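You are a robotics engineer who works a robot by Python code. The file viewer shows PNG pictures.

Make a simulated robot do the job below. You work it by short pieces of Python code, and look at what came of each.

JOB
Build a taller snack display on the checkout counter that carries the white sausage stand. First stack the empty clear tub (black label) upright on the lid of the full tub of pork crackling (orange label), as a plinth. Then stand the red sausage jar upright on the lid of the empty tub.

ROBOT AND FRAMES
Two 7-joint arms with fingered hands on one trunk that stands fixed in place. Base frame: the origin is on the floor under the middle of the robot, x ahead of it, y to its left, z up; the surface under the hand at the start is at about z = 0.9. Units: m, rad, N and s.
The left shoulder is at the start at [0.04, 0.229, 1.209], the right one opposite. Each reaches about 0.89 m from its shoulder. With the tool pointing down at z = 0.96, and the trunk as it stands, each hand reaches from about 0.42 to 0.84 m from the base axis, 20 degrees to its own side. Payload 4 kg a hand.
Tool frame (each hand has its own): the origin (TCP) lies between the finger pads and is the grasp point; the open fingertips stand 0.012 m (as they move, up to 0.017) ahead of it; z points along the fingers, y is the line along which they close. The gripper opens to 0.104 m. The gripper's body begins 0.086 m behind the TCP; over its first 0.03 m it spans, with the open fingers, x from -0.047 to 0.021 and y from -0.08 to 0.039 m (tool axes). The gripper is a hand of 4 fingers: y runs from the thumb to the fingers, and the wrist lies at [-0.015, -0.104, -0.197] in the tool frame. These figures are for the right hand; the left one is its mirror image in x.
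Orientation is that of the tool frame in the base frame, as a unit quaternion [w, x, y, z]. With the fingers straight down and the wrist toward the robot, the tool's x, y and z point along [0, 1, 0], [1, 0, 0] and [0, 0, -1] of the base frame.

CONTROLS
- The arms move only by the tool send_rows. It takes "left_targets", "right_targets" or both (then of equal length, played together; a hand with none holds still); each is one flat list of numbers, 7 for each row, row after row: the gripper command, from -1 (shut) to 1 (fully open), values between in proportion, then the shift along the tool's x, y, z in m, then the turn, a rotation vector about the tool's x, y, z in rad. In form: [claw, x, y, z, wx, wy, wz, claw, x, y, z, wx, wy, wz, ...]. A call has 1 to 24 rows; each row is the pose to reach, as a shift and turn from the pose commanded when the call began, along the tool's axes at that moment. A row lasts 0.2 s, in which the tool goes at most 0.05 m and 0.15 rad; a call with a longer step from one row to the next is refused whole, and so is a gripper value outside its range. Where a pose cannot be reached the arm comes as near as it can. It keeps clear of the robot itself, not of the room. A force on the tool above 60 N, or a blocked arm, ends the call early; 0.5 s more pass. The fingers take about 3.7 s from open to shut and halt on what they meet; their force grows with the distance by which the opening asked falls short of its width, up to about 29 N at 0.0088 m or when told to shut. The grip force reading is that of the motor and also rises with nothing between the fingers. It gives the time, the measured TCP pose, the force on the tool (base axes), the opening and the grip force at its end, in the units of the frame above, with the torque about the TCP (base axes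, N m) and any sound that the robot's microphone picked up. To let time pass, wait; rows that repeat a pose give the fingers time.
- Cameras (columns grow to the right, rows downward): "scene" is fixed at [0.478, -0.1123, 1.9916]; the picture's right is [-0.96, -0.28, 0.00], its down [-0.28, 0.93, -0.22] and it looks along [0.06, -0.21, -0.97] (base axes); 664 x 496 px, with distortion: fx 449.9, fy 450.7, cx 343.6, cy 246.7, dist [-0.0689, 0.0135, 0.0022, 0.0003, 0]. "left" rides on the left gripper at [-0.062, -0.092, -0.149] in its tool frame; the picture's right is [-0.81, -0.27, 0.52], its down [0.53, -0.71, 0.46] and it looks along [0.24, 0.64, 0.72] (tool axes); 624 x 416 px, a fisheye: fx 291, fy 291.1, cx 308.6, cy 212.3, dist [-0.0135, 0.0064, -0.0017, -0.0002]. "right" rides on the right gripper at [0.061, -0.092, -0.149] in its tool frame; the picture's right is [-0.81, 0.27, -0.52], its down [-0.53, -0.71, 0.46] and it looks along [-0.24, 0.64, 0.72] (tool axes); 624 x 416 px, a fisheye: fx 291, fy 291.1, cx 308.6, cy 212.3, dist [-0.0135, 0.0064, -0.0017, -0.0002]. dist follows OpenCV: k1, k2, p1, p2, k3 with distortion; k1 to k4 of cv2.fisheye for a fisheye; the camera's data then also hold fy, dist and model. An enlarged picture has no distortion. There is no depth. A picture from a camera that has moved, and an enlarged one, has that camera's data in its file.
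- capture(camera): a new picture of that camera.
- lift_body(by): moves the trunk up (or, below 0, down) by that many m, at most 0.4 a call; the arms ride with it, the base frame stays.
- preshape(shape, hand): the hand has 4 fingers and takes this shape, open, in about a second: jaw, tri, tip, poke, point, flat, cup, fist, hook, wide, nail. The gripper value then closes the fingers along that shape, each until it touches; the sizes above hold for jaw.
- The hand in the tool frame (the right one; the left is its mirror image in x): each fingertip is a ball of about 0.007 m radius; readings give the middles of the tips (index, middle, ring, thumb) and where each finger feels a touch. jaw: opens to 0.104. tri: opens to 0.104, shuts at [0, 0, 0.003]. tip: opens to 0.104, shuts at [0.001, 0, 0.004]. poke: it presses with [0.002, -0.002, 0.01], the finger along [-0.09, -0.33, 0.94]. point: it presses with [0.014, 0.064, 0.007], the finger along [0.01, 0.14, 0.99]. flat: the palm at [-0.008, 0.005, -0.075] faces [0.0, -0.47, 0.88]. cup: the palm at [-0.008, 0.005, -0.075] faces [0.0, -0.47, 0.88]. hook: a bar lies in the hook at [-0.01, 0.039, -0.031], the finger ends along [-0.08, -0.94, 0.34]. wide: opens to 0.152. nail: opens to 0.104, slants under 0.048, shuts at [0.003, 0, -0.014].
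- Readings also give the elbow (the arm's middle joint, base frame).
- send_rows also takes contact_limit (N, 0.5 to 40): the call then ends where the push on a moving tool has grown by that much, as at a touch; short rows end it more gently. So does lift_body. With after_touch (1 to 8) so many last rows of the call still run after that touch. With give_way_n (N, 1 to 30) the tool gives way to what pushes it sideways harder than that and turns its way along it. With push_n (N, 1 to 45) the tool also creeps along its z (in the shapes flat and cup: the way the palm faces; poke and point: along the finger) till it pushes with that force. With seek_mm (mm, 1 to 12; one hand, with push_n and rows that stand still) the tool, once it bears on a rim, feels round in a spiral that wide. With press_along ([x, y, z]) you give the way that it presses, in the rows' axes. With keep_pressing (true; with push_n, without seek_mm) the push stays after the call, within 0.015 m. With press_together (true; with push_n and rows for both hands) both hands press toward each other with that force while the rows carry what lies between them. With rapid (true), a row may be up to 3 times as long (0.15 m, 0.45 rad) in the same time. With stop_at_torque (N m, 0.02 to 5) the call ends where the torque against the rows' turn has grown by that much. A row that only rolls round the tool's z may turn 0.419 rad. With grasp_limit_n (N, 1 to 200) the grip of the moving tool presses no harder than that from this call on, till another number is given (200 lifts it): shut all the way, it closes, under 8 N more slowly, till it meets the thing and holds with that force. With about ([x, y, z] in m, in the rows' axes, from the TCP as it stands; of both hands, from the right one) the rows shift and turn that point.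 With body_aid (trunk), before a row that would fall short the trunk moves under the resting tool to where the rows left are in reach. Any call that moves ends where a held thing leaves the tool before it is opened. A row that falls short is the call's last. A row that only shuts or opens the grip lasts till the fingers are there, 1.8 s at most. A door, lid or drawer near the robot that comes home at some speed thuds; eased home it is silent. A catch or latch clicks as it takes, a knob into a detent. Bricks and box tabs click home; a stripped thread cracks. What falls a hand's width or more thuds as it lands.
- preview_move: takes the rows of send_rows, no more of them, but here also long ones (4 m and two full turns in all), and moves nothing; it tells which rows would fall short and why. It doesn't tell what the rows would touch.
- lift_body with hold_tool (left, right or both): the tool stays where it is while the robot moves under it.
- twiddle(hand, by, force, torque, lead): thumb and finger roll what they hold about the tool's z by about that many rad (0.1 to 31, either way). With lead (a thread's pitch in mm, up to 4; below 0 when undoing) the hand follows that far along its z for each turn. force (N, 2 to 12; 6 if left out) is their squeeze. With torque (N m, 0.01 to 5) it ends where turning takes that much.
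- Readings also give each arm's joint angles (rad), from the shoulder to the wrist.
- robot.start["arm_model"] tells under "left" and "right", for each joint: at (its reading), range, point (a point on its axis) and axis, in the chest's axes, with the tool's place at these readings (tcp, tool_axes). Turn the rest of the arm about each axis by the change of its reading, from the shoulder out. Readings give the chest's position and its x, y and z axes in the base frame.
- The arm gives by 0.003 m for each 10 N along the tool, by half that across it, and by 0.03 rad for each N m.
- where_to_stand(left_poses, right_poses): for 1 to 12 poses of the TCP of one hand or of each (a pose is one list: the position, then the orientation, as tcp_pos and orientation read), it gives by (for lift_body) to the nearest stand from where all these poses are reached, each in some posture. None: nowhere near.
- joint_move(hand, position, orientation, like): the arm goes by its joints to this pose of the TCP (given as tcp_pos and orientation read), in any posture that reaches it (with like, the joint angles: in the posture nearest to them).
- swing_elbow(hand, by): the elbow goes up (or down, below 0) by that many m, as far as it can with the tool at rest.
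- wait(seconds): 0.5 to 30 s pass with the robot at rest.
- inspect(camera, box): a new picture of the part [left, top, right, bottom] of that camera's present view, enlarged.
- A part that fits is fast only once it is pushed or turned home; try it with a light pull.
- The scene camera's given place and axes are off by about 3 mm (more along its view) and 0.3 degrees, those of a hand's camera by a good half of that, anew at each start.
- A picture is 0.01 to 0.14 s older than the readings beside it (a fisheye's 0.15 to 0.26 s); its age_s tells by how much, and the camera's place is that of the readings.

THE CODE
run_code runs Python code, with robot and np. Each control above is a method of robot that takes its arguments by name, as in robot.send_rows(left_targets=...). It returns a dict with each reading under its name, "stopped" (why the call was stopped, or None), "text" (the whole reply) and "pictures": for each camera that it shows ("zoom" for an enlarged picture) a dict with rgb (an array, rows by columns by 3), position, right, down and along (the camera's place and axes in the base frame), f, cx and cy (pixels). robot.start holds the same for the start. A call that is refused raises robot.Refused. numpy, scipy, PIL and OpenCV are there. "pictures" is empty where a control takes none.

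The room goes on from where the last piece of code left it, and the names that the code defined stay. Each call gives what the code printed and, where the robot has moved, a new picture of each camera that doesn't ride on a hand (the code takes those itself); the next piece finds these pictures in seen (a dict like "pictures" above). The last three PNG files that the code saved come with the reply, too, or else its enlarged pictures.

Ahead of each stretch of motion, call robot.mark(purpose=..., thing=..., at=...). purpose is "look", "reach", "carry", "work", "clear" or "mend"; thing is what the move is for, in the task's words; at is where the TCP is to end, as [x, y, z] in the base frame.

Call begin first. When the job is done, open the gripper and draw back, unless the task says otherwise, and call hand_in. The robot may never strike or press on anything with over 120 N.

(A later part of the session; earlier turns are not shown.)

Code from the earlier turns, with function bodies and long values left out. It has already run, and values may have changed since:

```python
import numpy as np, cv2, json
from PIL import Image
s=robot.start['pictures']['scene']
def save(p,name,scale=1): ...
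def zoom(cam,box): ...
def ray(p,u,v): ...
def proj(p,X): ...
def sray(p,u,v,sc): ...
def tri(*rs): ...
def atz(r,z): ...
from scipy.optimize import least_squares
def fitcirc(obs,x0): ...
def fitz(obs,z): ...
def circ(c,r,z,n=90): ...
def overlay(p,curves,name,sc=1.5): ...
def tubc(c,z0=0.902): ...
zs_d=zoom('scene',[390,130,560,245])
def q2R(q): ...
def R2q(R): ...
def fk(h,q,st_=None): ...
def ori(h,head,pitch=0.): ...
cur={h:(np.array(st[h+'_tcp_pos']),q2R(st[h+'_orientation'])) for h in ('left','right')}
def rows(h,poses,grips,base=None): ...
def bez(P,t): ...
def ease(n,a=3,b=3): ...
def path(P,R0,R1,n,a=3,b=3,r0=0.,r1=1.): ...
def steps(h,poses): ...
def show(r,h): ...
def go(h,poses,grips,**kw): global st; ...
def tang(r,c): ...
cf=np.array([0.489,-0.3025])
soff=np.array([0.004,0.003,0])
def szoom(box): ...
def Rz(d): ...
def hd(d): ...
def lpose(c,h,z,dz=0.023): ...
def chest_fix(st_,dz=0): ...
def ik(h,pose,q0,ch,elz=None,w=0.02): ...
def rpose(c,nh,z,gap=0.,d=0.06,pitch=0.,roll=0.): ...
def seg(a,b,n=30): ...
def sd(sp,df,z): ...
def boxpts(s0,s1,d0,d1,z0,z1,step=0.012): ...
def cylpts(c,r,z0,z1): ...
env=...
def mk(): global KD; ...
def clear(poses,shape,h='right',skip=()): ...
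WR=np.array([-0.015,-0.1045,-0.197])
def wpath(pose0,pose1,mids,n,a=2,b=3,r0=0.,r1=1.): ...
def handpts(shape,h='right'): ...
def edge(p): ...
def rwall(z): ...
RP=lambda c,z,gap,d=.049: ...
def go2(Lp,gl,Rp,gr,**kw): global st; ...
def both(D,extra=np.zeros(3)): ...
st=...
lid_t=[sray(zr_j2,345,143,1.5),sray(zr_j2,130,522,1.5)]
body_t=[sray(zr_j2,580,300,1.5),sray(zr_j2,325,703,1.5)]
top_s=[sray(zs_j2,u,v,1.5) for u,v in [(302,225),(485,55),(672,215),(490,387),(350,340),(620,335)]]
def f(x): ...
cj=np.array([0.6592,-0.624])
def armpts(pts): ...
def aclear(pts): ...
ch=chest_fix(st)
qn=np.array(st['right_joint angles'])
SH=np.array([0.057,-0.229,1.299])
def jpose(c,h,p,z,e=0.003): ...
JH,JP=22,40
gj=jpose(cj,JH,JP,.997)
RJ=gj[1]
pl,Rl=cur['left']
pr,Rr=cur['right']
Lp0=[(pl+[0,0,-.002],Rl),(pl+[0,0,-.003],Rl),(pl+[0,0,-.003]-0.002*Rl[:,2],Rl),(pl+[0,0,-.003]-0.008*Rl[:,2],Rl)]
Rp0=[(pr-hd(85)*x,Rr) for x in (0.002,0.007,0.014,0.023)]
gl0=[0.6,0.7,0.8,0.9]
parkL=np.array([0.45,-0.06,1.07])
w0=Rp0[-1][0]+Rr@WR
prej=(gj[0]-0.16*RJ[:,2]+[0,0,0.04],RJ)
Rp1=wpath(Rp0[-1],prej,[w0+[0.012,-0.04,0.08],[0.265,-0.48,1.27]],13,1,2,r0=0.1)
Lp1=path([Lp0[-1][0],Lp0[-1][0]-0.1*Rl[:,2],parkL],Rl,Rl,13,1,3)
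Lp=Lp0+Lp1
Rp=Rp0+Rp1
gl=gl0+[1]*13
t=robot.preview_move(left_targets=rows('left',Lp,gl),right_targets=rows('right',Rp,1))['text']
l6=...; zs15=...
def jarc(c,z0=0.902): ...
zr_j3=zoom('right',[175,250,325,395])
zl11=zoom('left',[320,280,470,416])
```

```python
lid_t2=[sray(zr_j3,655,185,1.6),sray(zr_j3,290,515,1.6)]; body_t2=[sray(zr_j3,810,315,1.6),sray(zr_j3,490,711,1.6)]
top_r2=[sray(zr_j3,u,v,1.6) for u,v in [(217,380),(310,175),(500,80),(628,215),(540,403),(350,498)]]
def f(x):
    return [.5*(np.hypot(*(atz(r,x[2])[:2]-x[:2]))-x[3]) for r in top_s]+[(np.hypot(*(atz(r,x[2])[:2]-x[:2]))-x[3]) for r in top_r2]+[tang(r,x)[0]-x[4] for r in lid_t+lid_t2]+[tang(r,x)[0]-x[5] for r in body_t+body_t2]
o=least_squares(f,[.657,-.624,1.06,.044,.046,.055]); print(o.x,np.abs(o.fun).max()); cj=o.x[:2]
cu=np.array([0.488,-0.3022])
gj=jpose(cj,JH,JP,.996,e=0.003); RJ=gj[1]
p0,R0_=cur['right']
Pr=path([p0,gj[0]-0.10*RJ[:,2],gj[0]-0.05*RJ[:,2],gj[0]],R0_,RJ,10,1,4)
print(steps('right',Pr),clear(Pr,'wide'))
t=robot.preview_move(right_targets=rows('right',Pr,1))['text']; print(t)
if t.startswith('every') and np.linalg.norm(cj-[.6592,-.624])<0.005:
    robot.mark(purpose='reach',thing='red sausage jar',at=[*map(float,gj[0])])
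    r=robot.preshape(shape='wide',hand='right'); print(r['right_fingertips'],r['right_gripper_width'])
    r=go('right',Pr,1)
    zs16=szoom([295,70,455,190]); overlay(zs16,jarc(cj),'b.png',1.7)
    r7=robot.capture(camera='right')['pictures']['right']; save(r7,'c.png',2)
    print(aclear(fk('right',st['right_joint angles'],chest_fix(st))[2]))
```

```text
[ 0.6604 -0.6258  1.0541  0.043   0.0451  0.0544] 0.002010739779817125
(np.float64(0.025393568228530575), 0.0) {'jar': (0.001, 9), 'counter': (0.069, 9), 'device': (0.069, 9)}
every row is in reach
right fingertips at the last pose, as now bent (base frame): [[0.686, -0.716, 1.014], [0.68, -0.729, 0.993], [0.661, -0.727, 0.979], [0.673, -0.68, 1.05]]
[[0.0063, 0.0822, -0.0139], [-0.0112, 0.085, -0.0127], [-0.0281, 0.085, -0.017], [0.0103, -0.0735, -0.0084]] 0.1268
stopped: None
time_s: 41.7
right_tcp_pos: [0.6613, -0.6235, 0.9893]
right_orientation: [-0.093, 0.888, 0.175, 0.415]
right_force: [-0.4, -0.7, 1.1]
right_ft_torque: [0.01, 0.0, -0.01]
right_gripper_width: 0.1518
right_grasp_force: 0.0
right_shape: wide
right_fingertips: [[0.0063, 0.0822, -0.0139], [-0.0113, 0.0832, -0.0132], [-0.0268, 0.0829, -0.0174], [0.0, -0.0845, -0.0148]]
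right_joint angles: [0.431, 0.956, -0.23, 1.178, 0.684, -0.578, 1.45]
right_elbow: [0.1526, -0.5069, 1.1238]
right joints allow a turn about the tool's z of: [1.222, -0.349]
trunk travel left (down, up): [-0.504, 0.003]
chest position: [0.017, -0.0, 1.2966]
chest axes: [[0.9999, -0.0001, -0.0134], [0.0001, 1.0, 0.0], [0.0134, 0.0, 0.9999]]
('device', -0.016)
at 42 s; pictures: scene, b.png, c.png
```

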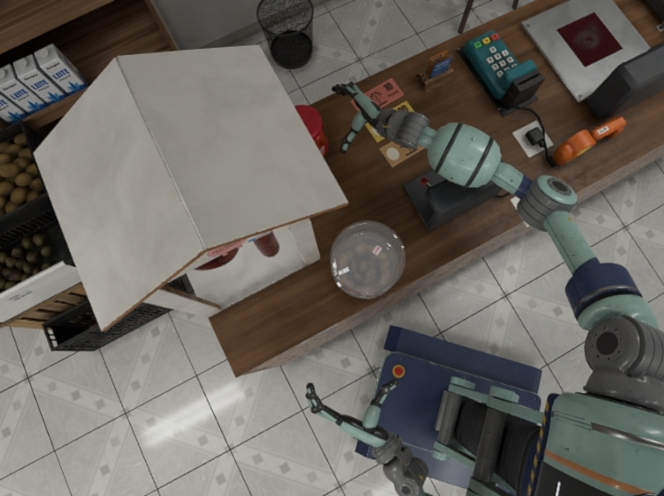

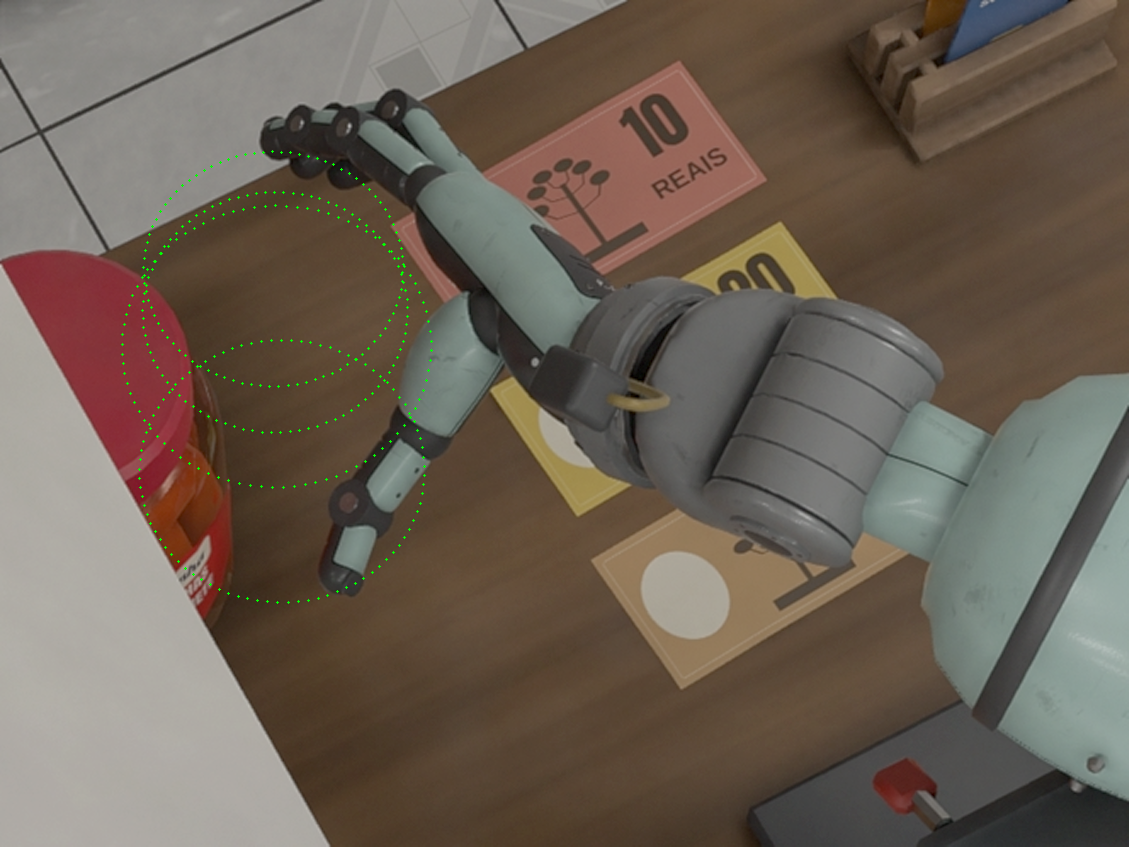

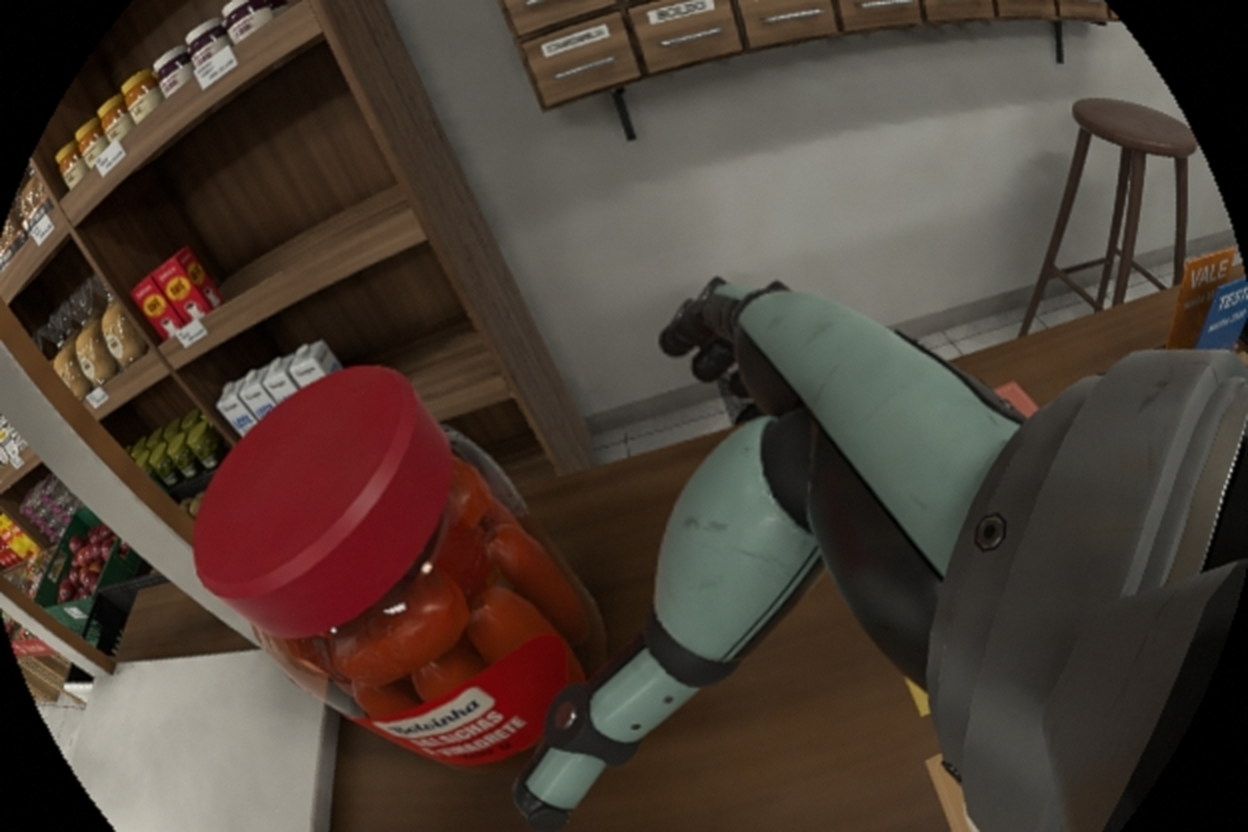

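```python
print(r['text'])
zs_d2=zoom('scene',[390,130,560,245])
g_=lambda a:(255*(np.asarray(a)/255.)**.6).astype(np.uint8)
Image.fromarray(np.hstack([g_(zs_d['rgb']),g_(zs_d2['rgb'])])).save('a.png')
zr_j4=zoom('right',[85,170,320,400]); save(zr_j4,'b.png',1.6)
l7=robot.capture(camera='left')['pictures']['left']; save(l7,'c.png',2)
pts=fk('right',st['right_joint angles'],chest_fix(st))[2]; print(pts); S=armpts(pts); print(np.c_[S,KD['device'].query(S[:,:3])[0]-S[:,3]])
```

```text
time_s: 41.7
left_tcp_pos: [0.4513, -0.0628, 1.0699]
left_orientation: [0.579, 0.405, 0.58, -0.406]
left_force: [1.1, 0.5, 0.5]
left_ft_torque: [-0.02, 0.0, -0.02]
left_gripper_width: 0.1515
left_grasp_force: 0.0
left_shape: wide
left_fingertips: [[-0.0064, 0.0831, -0.0134], [0.0105, 0.083, -0.013], [0.0278, 0.0847, -0.0164], [0.0, -0.0834, -0.0155]]
left_joint angles: [0.204, 0.452, -0.949, 2.178, -0.642, -0.609, 2.569]
left_elbow: [0.1239, 0.3556, 0.9898]
right_tcp_pos: [0.6613, -0.6235, 0.9893]
right_orientation: [-0.093, 0.888, 0.175, 0.415]
right_force: [-0.4, -0.7, 1.1]
right_ft_torque: [0.01, 0.0, -0.01]
right_gripper_width: 0.1518
right_grasp_force: 0.0
right_shape: wide
right_fingertips: [[0.0063, 0.0822, -0.0139], [-0.0113, 0.0832, -0.0132], [-0.0268, 0.0829, -0.0174], [0.0, -0.0845, -0.0148]]
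right_joint angles: [0.431, 0.956, -0.23, 1.178, 0.684, -0.578, 1.45]
right_elbow: [0.1526, -0.5069, 1.1238]
right joints allow a turn about the tool's z of: [1.222, -0.349]
trunk travel left (down, up): [-0.504, 0.003]
chest position: [0.017, -0.0, 1.2966]
chest axes: [[0.9999, -0.0001, -0.0134], [0.0001, 1.0, 0.0], [0.0134, 0.0, 0.9999]]
[[ 0.0578 -0.1579  1.2967]
 [ 0.0578 -0.2289  1.2967]
 [ 0.0819 -0.3133  1.2422]
 [ 0.1677 -0.5063  1.1219]
 [ 0.2621 -0.5501  1.105 ]
 [ 0.4726 -0.5911  1.1063]
 [ 0.5165 -0.608   1.0776]]
[[ 0.4726 -0.5911  1.1063  0.052   0.0535]
 [ 0.3745 -0.572   1.1057  0.072  -0.0091]
 [ 0.3549 -0.5682  1.1056  0.072  -0.015 ]
 [ 0.3352 -0.5643  1.1054  0.072  -0.0163]
 [ 0.3156 -0.5605  1.1053  0.072  -0.0164]
 [ 0.2621 -0.5501  1.105   0.03    0.0252]
 [ 0.2306 -0.5355  1.1106  0.03    0.0352]
 [ 0.1992 -0.5209  1.1163  0.03    0.0571]
 [ 0.1677 -0.5063  1.1219  0.03    0.0845]
 [ 0.1677 -0.5063  1.1219  0.065   0.0495]
 [ 0.1677 -0.5063  1.1219  0.045   0.0695]
 [ 0.1463 -0.4581  1.152   0.045   0.1269]
 [ 0.1248 -0.4098  1.182   0.045   0.1844]
 [ 0.1034 -0.3616  1.2121  0.045   0.2421]
 [ 0.0819 -0.3133  1.2422  0.045   0.2998]]
at 42 s; pictures: a.png, b.png, c.png
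```

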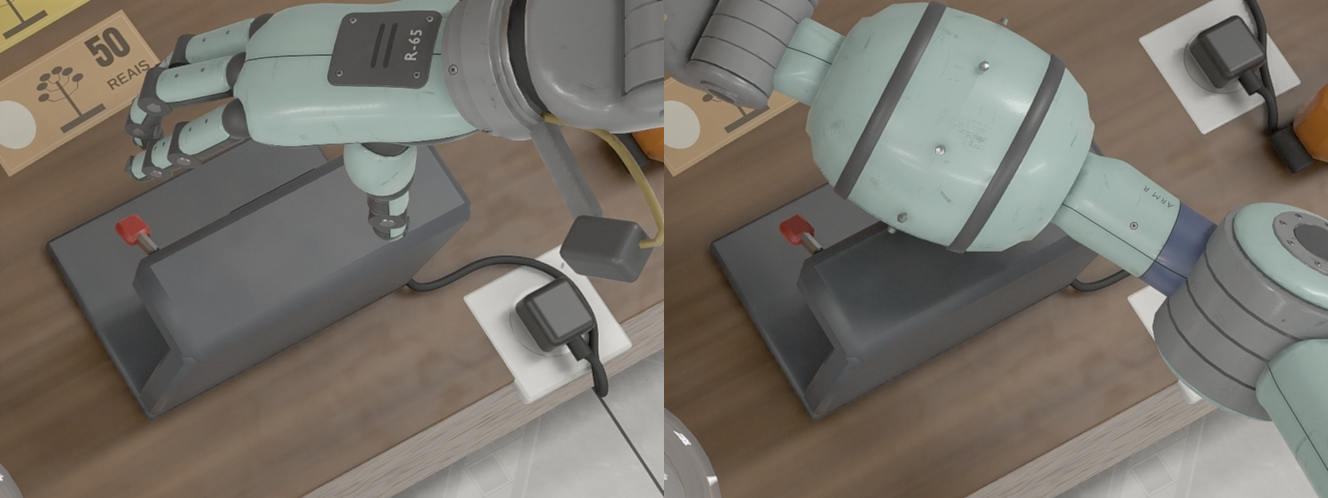

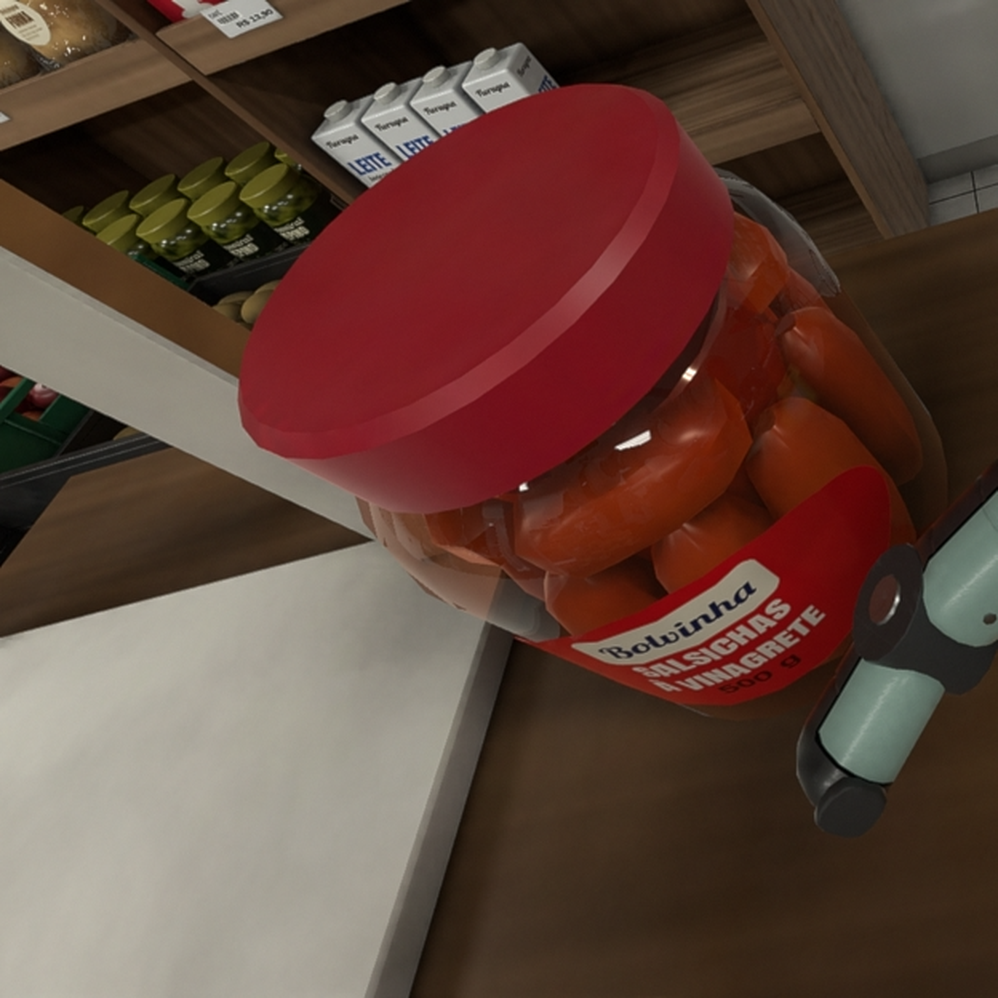

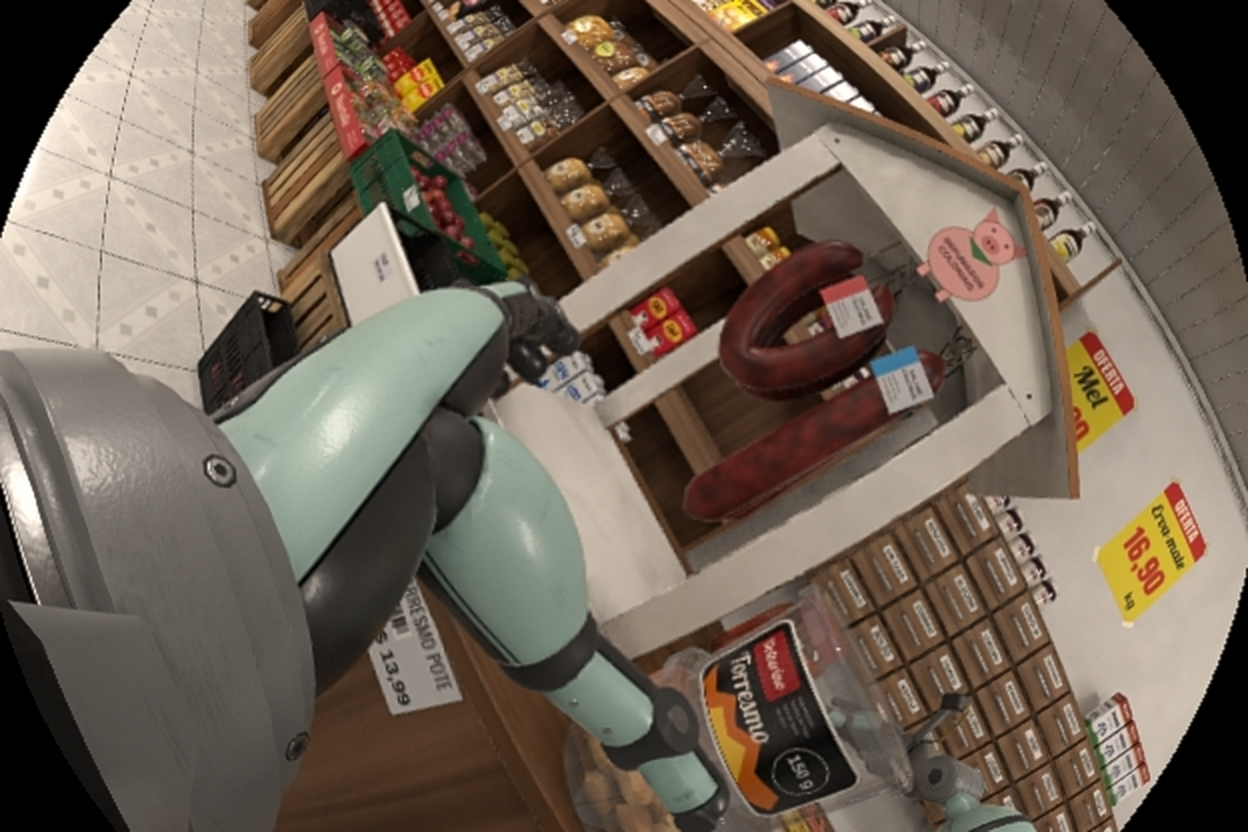

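```python
lid_t3=[sray(zr_j4,700,152,1.6),sray(zr_j4,330,480,1.6)]; body_t3=[sray(zr_j4,880,340,1.6),sray(zr_j4,545,650,1.6)]
top_r3=[sray(zr_j4,u,v,1.6) for u,v in [(243,400),(355,205),(580,84),(660,145),(548,308),(330,431)]]
top_s3=[sray(zs16,u,v,1.7) for u,v in [(50,251),(140,282),(186,365),(160,440)]]
def f(x):
    return [.5*(np.hypot(*(atz(r,x[2])[:2]-x[:2]))-.043) for r in top_s3]+[.5*(np.hypot(*(atz(r,x[2])[:2]-x[:2]))-.043) for r in top_r3]+[tang(r,x)[0]-.0451 for r in lid_t3]+[tang(r,x)[0]-.0544 for r in body_t3]
o=least_squares(f,[.72,-.57,1.055]); print(o.x,o.fun); cj2=o.x[:2]; d=cj2-cj; print(d,np.linalg.norm(d),np.degrees(np.arctan2(d[1],d[0])))
overlay(zr_j4,jarc(cj2),'a.png',1.4)
pm=np.array(st['right_tcp_pos']);Rm=q2R(st['right_orientation'])
print(robot.preview_move(right_targets=[1,0,0,0,0,0,0])['text']); print(np.array(st['right_fingertips'])@Rm.T+pm); print(np.array(st['right_fingertips'])@cur['right'][1].T+cur['right'][0])
qn=np.array(st['right_joint angles']); ch=chest_fix(st)
for h in (22,30):
  for elz in (1.12,1.16,1.2,1.25):
    q,e,pts=ik('right',jpose(cj2,h,JP,.996),qn,ch,elz=elz,w=0.002); print(h,q.round(2),round(e,3),pts[3].round(2),aclear(pts))
for elz in (1.16,1.2,1.25):
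    q,e,pts=ik('right',(pm,Rm),qn,ch,elz=elz,w=0.002); print('here',q.round(2),round(e,3),pts[3].round(2),aclear(pts))
```

```text
[ 0.7191 -0.5696  1.0536] [ 0.0009  0.0002  0.0004 -0.     -0.0001 -0.0008 -0.0001 -0.0003 -0.0009
 -0.0002 -0.0002  0.0001  0.      0.0004]
[0.0588 0.0562] 0.08133772860978439 43.73796343086674
every row is in reach
right fingertips at the last pose, as now bent (base frame): [[0.686, -0.702, 1.002], [0.676, -0.705, 0.989], [0.664, -0.71, 0.979], [0.617, -0.549, 1.001]]
[[ 0.6871 -0.7021  1.0014]
 [ 0.6776 -0.7069  0.9874]
 [ 0.6653 -0.7116  0.9781]
 [ 0.6181 -0.5502  1.0004]]
[[ 0.6871 -0.7021  1.0014]
 [ 0.6776 -0.7069  0.9874]
 [ 0.6653 -0.7116  0.9781]
 [ 0.6181 -0.5502  1.0004]]
22 [ 0.62  0.85 -0.4   1.13  0.47 -0.64  1.62] 0.0 [ 0.22 -0.48  1.12] ('device', -0.016)
22 [ 0.77  0.98 -0.78  1.13  0.51 -0.56  1.89] 0.0 [ 0.22 -0.5   1.16] ('device', 0.006)
22 [ 1.    1.06 -1.21  1.13  0.5  -0.48  2.16] 0.0 [ 0.22 -0.52  1.2 ] ('device', 0.023)
22 [ 1.37  1.07 -1.84  1.13  0.42 -0.39  2.58] 0.0 [ 0.24 -0.52  1.25] ('device', 0.042)
30 [ 0.63  0.84 -0.33  1.04  0.76 -0.58  1.22] 0.0 [ 0.22 -0.48  1.12] ('device', -0.016)
30 [ 0.77  0.98 -0.73  1.04  0.84 -0.45  1.47] 0.0 [ 0.22 -0.5   1.16] ('device', 0.008)
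30 [ 1.    1.06 -1.2   1.04  0.84 -0.33  1.75] 0.0 [ 0.22 -0.52  1.2 ] ('device', 0.028)
30 [ 1.37  1.07 -1.86  1.04  0.61 -0.19  2.32] 0.0 [ 0.24 -0.52  1.25] ('device', 0.046)
here [ 0.54  1.09 -0.56  1.17  0.7  -0.47  1.69] 0.0 [ 0.17 -0.53  1.16] ('device', 0.003)
here [ 0.78  1.19 -1.01  1.17  0.66 -0.38  1.98] 0.0 [ 0.17 -0.54  1.2 ] ('device', 0.021)
here [ 1.28  1.23 -1.76  1.17  0.44 -0.27  2.5 ] 0.0 [ 0.19 -0.54  1.25] ('device', 0.04)
at 42 s; pictures: scene, a.png
```

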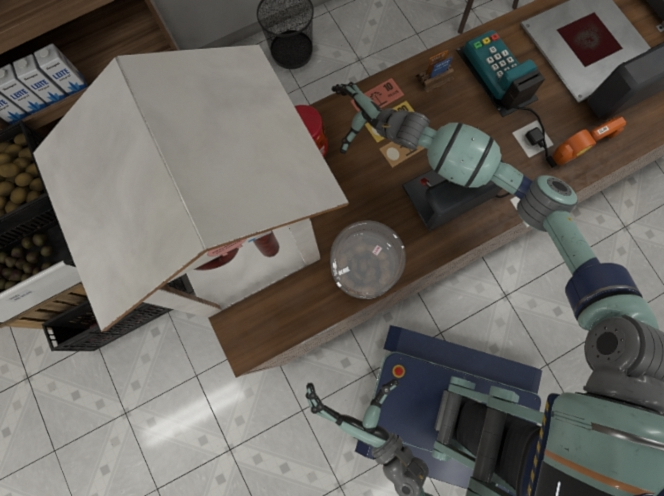

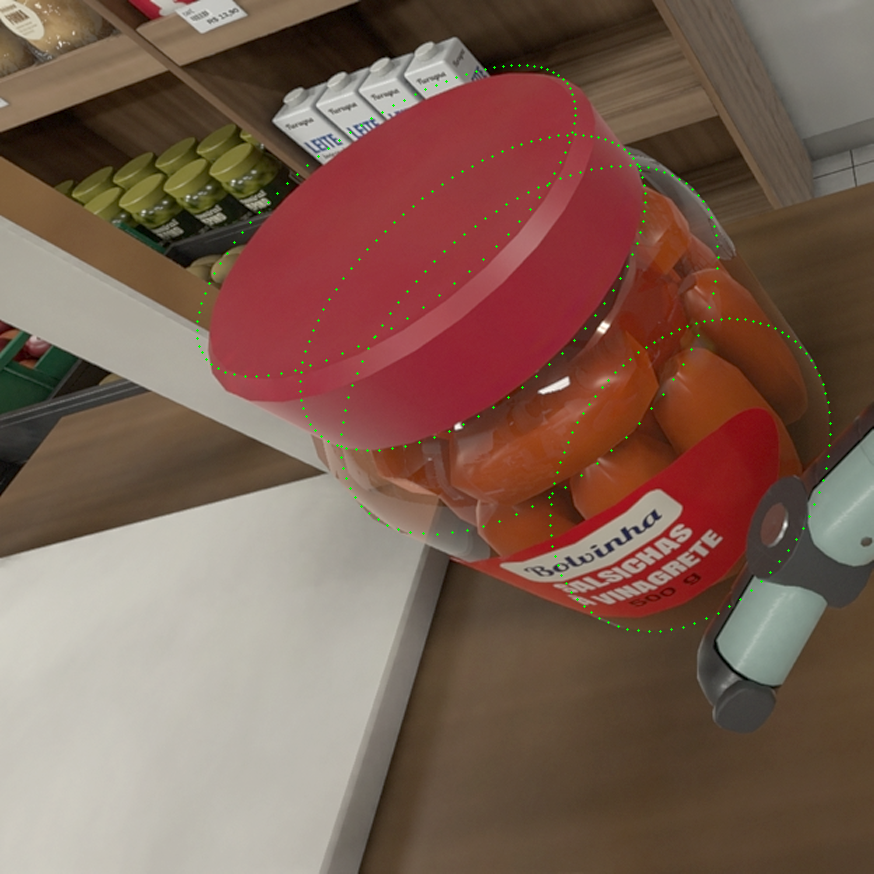

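```python
env['jar']=np.vstack([cylpts(cj2,.054,.9,1.01),cylpts(cj2,.05,1.022,1.023),cylpts(cj2,.0453,1.026,1.056)]); mk()
gj=jpose(cj2,JH,JP,.999,e=0.004)
robot.mark(purpose='mend',thing='red sausage jar',at=[*map(float,gj[0])])
r=robot.swing_elbow(hand='right',by=0.09); st=r; show(r,'right')
cur['right']=(np.array(r['right_tcp_pos']),q2R(r['right_orientation']))
p0,R0_=cur['right']; t1=jpose(cj2,JH,JP,1.0,e=0.02)
Pr=path([p0,t1[0]-0.035*hd(JH)+[0,0,.002],t1[0]],R0_,RJ,7,1,2)
print(steps('right',Pr),clear(Pr,'wide'))
t=robot.preview_move(right_targets=rows('right',Pr,1))['text']; print(t)
if t.startswith('every') and r['stopped'] is None:
    r=go('right',Pr,1,grasp_limit_n=200)
    print(t1[0],aclear(fk('right',st['right_joint angles'],chest_fix(st))[2]))
    zs17=szoom([270,75,390,165]); overlay(zs17,jarc(cj2,.9),'b.png',1.7)
    r8=robot.capture(camera='right')['pictures']['right']; overlay(r8,jarc(cj2,.9),'c.png',2)
```

```text
stopped: None
time_s: 43.5
right_tcp_pos: [0.6595, -0.6226, 0.9907]
right_orientation: [-0.092, 0.887, 0.174, 0.417]
right_force: [0.1, -0.6, 0.8]
right_ft_torque: [-0.01, 0.0, -0.04]
right_gripper_width: 0.1518
right_grasp_force: 0.1
right_shape: wide
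right_fingertips: [[0.0063, 0.0822, -0.0139], [-0.0113, 0.0832, -0.0132], [-0.0268, 0.0829, -0.0174], [0.0, -0.0845, -0.0148]]
right_joint angles: [0.883, 1.215, -1.171, 1.18, 0.604, -0.349, 2.107]
right_elbow: [0.161, -0.5407, 1.2133]
trunk travel left (down, up): [-0.504, 0.003]
chest position: [0.017, -0.0, 1.2972]
chest axes: [[0.9999, 0.0, -0.0134], [0.0, 1.0, 0.0], [0.0134, 0.0, 0.9999]]
(np.float64(0.011784540807684192), 0.004330517568305436) {'counter': (0.064, 0), 'device': (0.064, 1), 'jar': (0.016, 6)}
every row is in reach
right fingertips at the last pose, as now bent (base frame): [[0.726, -0.656, 1.013], [0.716, -0.66, 0.999], [0.704, -0.665, 0.99], [0.659, -0.503, 1.009]]
stopped: None
time_s: 45.2
right_tcp_pos: [0.7003, -0.5773, 0.9991]
right_orientation: [-0.081, 0.892, 0.172, 0.411]
right_force: [-0.5, -0.1, 0.7]
right_ft_torque: [0.01, 0.01, 0.0]
right_gripper_width: 0.1518
right_grasp_force: 0.1
right_shape: wide
right_fingertips: [[0.0063, 0.0822, -0.0139], [-0.0113, 0.0832, -0.0132], [-0.0268, 0.0829, -0.0174], [0.0, -0.0845, -0.0148]]
right_joint angles: [0.927, 1.105, -1.124, 1.183, 0.518, -0.501, 2.117]
right_elbow: [0.191, -0.5233, 1.2002]
right joints allow a turn about the tool's z of: [1.222, -1.222]
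trunk travel left (down, up): [-0.504, 0.003]
chest position: [0.0176, -0.0002, 1.2986]
chest axes: [[0.9999, 0.0, -0.0135], [0.0, 1.0, 0.0], [0.0135, 0.0, 0.9999]]
[ 0.7006 -0.5771  1.    ] ('device', 0.027)
at 45 s; pictures: scene, b.png, c.png
```

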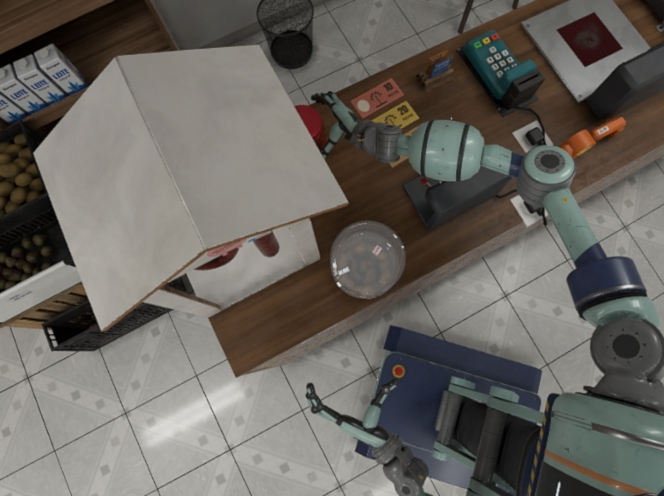

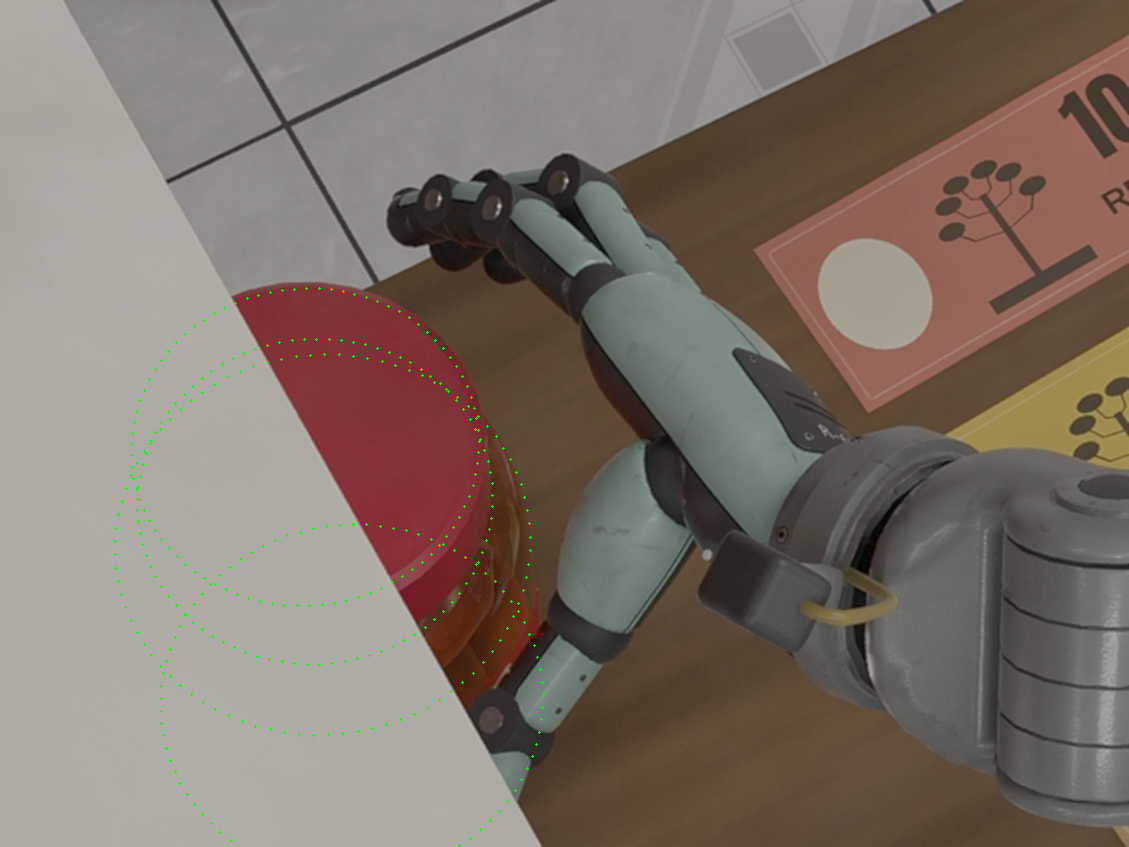

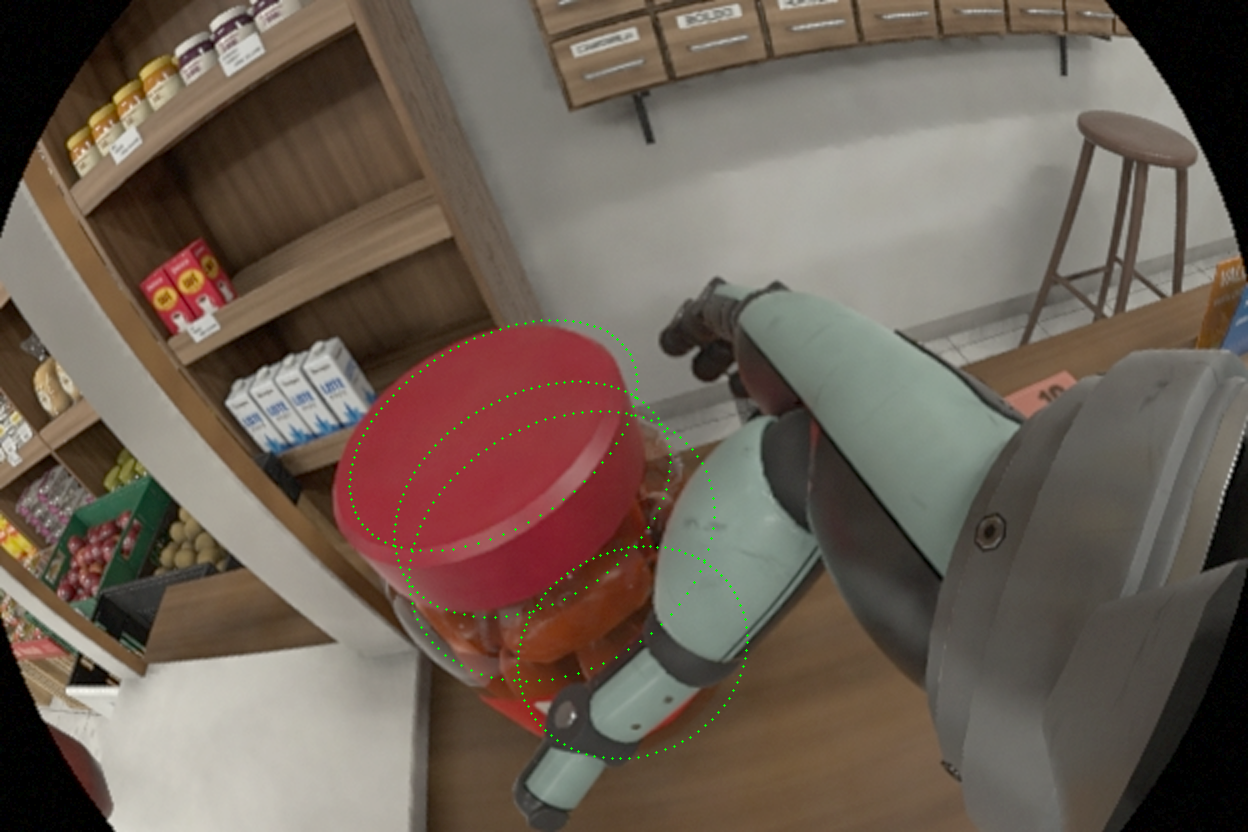

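```python
p0,R0_=cur['right']
Pr=[(p0+hd(JH)*x,R0_) for x in (0.005,0.009,0.0125,0.015)]
r=go('right',Pr,[0.97,0.93,0.88,0.83],contact_limit=2.5)
r=go('right',[cur['right']],0.1)
zs18=szoom([270,75,390,165]); overlay(zs18,jarc(cj2,.9),'b.png',1.7)
r9=robot.capture(camera='right')['pictures']['right']; overlay(r9,jarc(cj2,.9),'c.png',2)
```

```text
stopped: None
time_s: 46.5
right_tcp_pos: [0.7146, -0.5717, 0.9979]
right_orientation: [-0.081, 0.891, 0.172, 0.412]
right_force: [-0.1, -0.5, 0.9]
right_ft_torque: [0.0, -0.02, -0.02]
right_gripper_width: 0.1424
right_grasp_force: 9.5
right_shape: wide
right_fingertips: [[0.0061, 0.0745, -0.0084], [-0.0111, 0.0788, -0.01], [-0.0272, 0.0771, -0.0109], [0.0003, -0.0764, -0.0086]]
right_joint angles: [0.953, 1.059, -1.124, 1.134, 0.529, -0.506, 2.087]
right_elbow: [0.202, -0.5153, 1.1969]
right joints allow a turn about the tool's z of: [1.047, -1.222]
trunk travel left (down, up): [-0.504, 0.003]
chest position: [0.0176, -0.0001, 1.2986]
chest axes: [[0.9999, 0.0, -0.0135], [0.0, 1.0, 0.0], [0.0135, 0.0, 0.9999]]
stopped: None
time_s: 48.6
right_tcp_pos: [0.7149, -0.5714, 0.9978]
right_orientation: [-0.082, 0.891, 0.173, 0.412]
right_force: [-0.5, 0.9, 0.7]
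right_mean force: [-0.79, -0.12, 0.43]
right_ft_torque: [0.06, -0.1, -0.04]
right_gripper_width: 0.0965
right_grasp_force: 29.5
right_shape: wide
right_fingertips: [[0.0063, 0.0592, 0.0024], [-0.0103, 0.0572, 0.0041], [-0.0283, 0.0538, -0.0001], [0.0009, -0.0591, 0.0009]]
right_touch: [[0.0087, 0.0484, -0.0191], [-0.0098, 0.0515, 0.0049], -, [0.002, -0.0549, 0.0019]]
right_joint angles: [0.953, 1.058, -1.124, 1.133, 0.531, -0.501, 2.087]
right_elbow: [0.202, -0.5153, 1.1969]
right joints allow a turn about the tool's z of: [1.047, -1.222]
trunk travel left (down, up): [-0.504, 0.003]
chest position: [0.0175, -0.0001, 1.2986]
chest axes: [[0.9999, 0.0, -0.0134], [0.0, 1.0, 0.0], [0.0134, 0.0, 0.9999]]
at 49 s; pictures: scene, b.png, c.png
```

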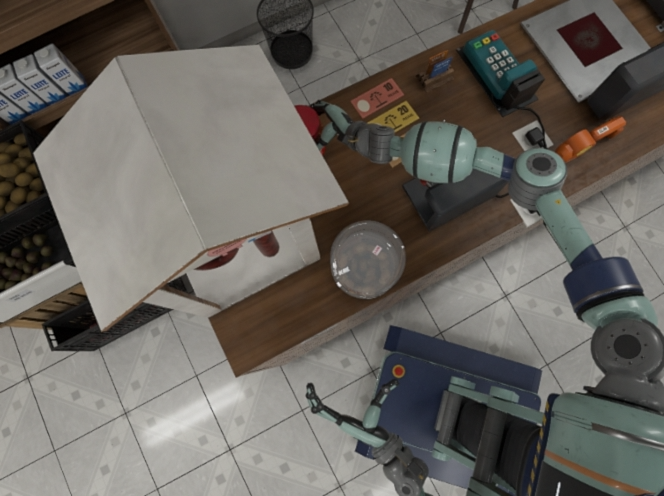

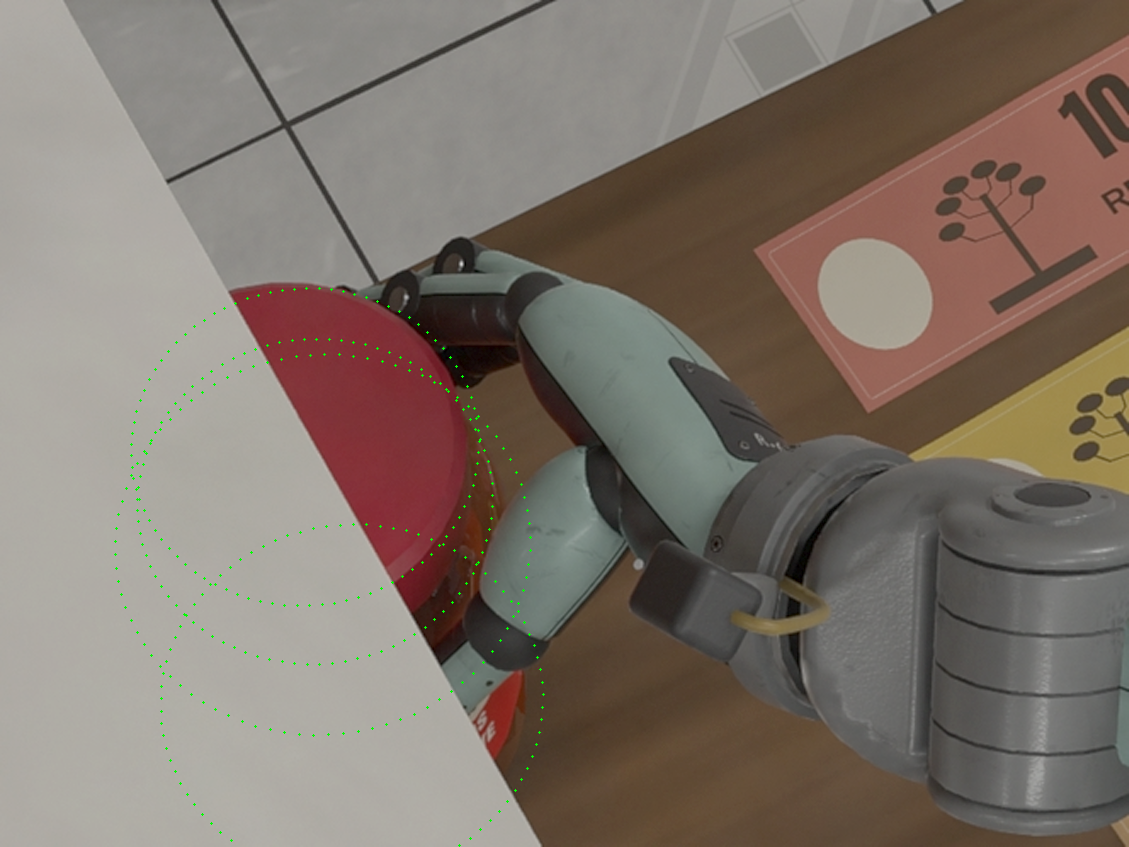

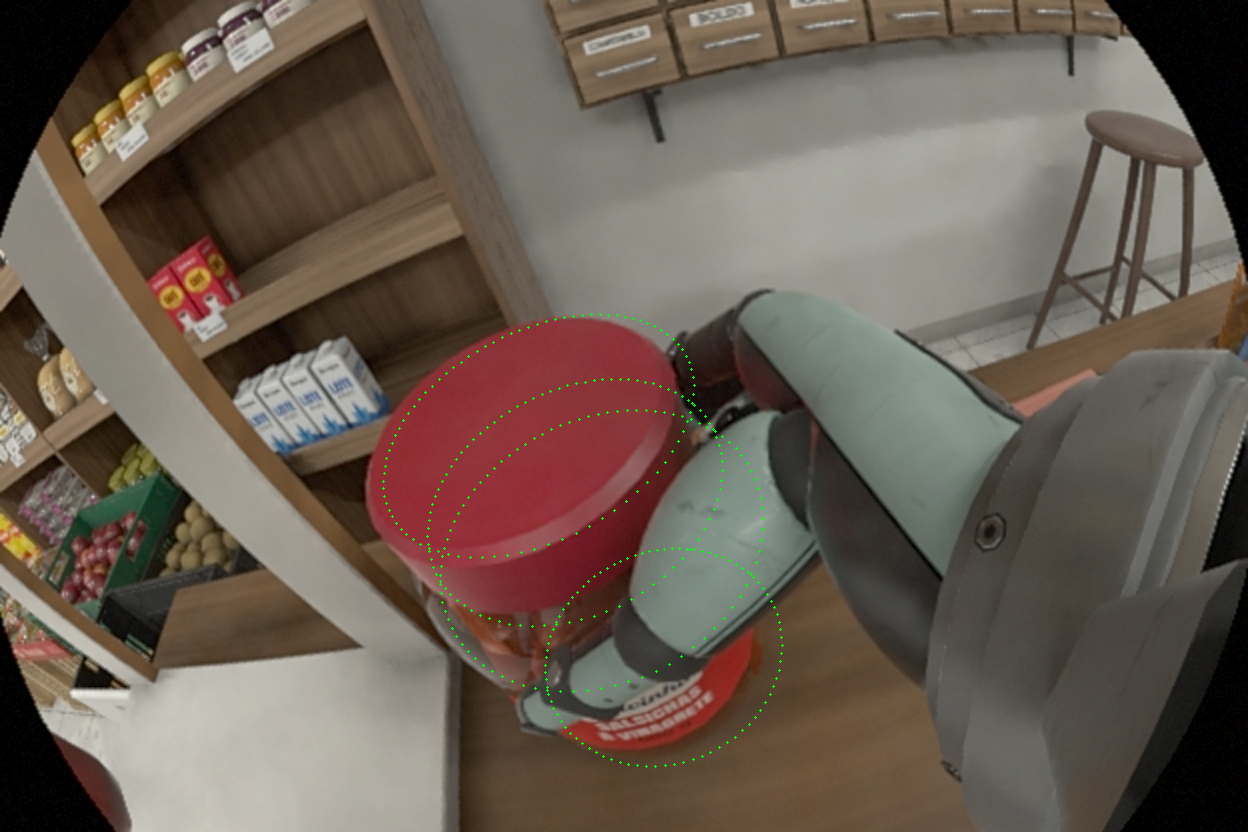

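```python
BOX=[170,140,400,390]
zr_a=zoom('right',BOX); pick_R=(np.array(st['right_tcp_pos']),q2R(st['right_orientation']))
GR=0.1; PH=58
robot.mark(purpose='carry',thing='red sausage jar',at=[*map(float,jpose(cu,PH,JP,1.194,e=.009)[0])])
p0,R0_=cur['right']
Pr=path([p0,p0+[0,0,.015],p0+[-.004,-.002,0.028]],R0_,R0_,5,2,1)
r=go('right',Pr,GR)
zr_b=zoom('right',BOX)
Image.fromarray(np.hstack([g_(zr_a['rgb']),g_(zr_b['rgb'])])).save('a.png')
zs19=szoom([270,75,390,165]); save(zs19,'b.png',1.7)
```

```text
stopped: stopped in row 5 (right hand): the held thing left the tool; the commanded pose is now the measured one
time_s: 50.2
right_tcp_pos: [0.7106, -0.5731, 1.0274]
right_orientation: [-0.082, 0.891, 0.173, 0.411]
right_force: [0.3, -0.4, 0.7]
right_ft_torque: [-0.02, 0.01, -0.01]
right_gripper_width: 0.0534
right_grasp_force: 0.0
right_shape: wide
right_fingertips: [[0.0059, 0.0337, 0.0038], [-0.0114, 0.036, 0.0035], [-0.0277, 0.0364, -0.0002], [-0.0002, -0.0351, 0.0034]]
right_joint angles: [1.012, 1.108, -1.162, 1.199, 0.581, -0.548, 2.068]
right_elbow: [0.1986, -0.5248, 1.2128]
right joints allow a turn about the tool's z of: [1.222, -1.222]
trunk travel left (down, up): [-0.503, 0.004]
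chest position: [0.0169, -0.0007, 1.2978]
chest axes: [[0.9999, 0.0, -0.0137], [0.0, 1.0, 0.0003], [0.0137, -0.0003, 0.9999]]
stopped in row 5 (right hand): the held thing left the tool; the commanded pose is now the measured one
at 51 s; pictures: scene, a.png, b.png
```

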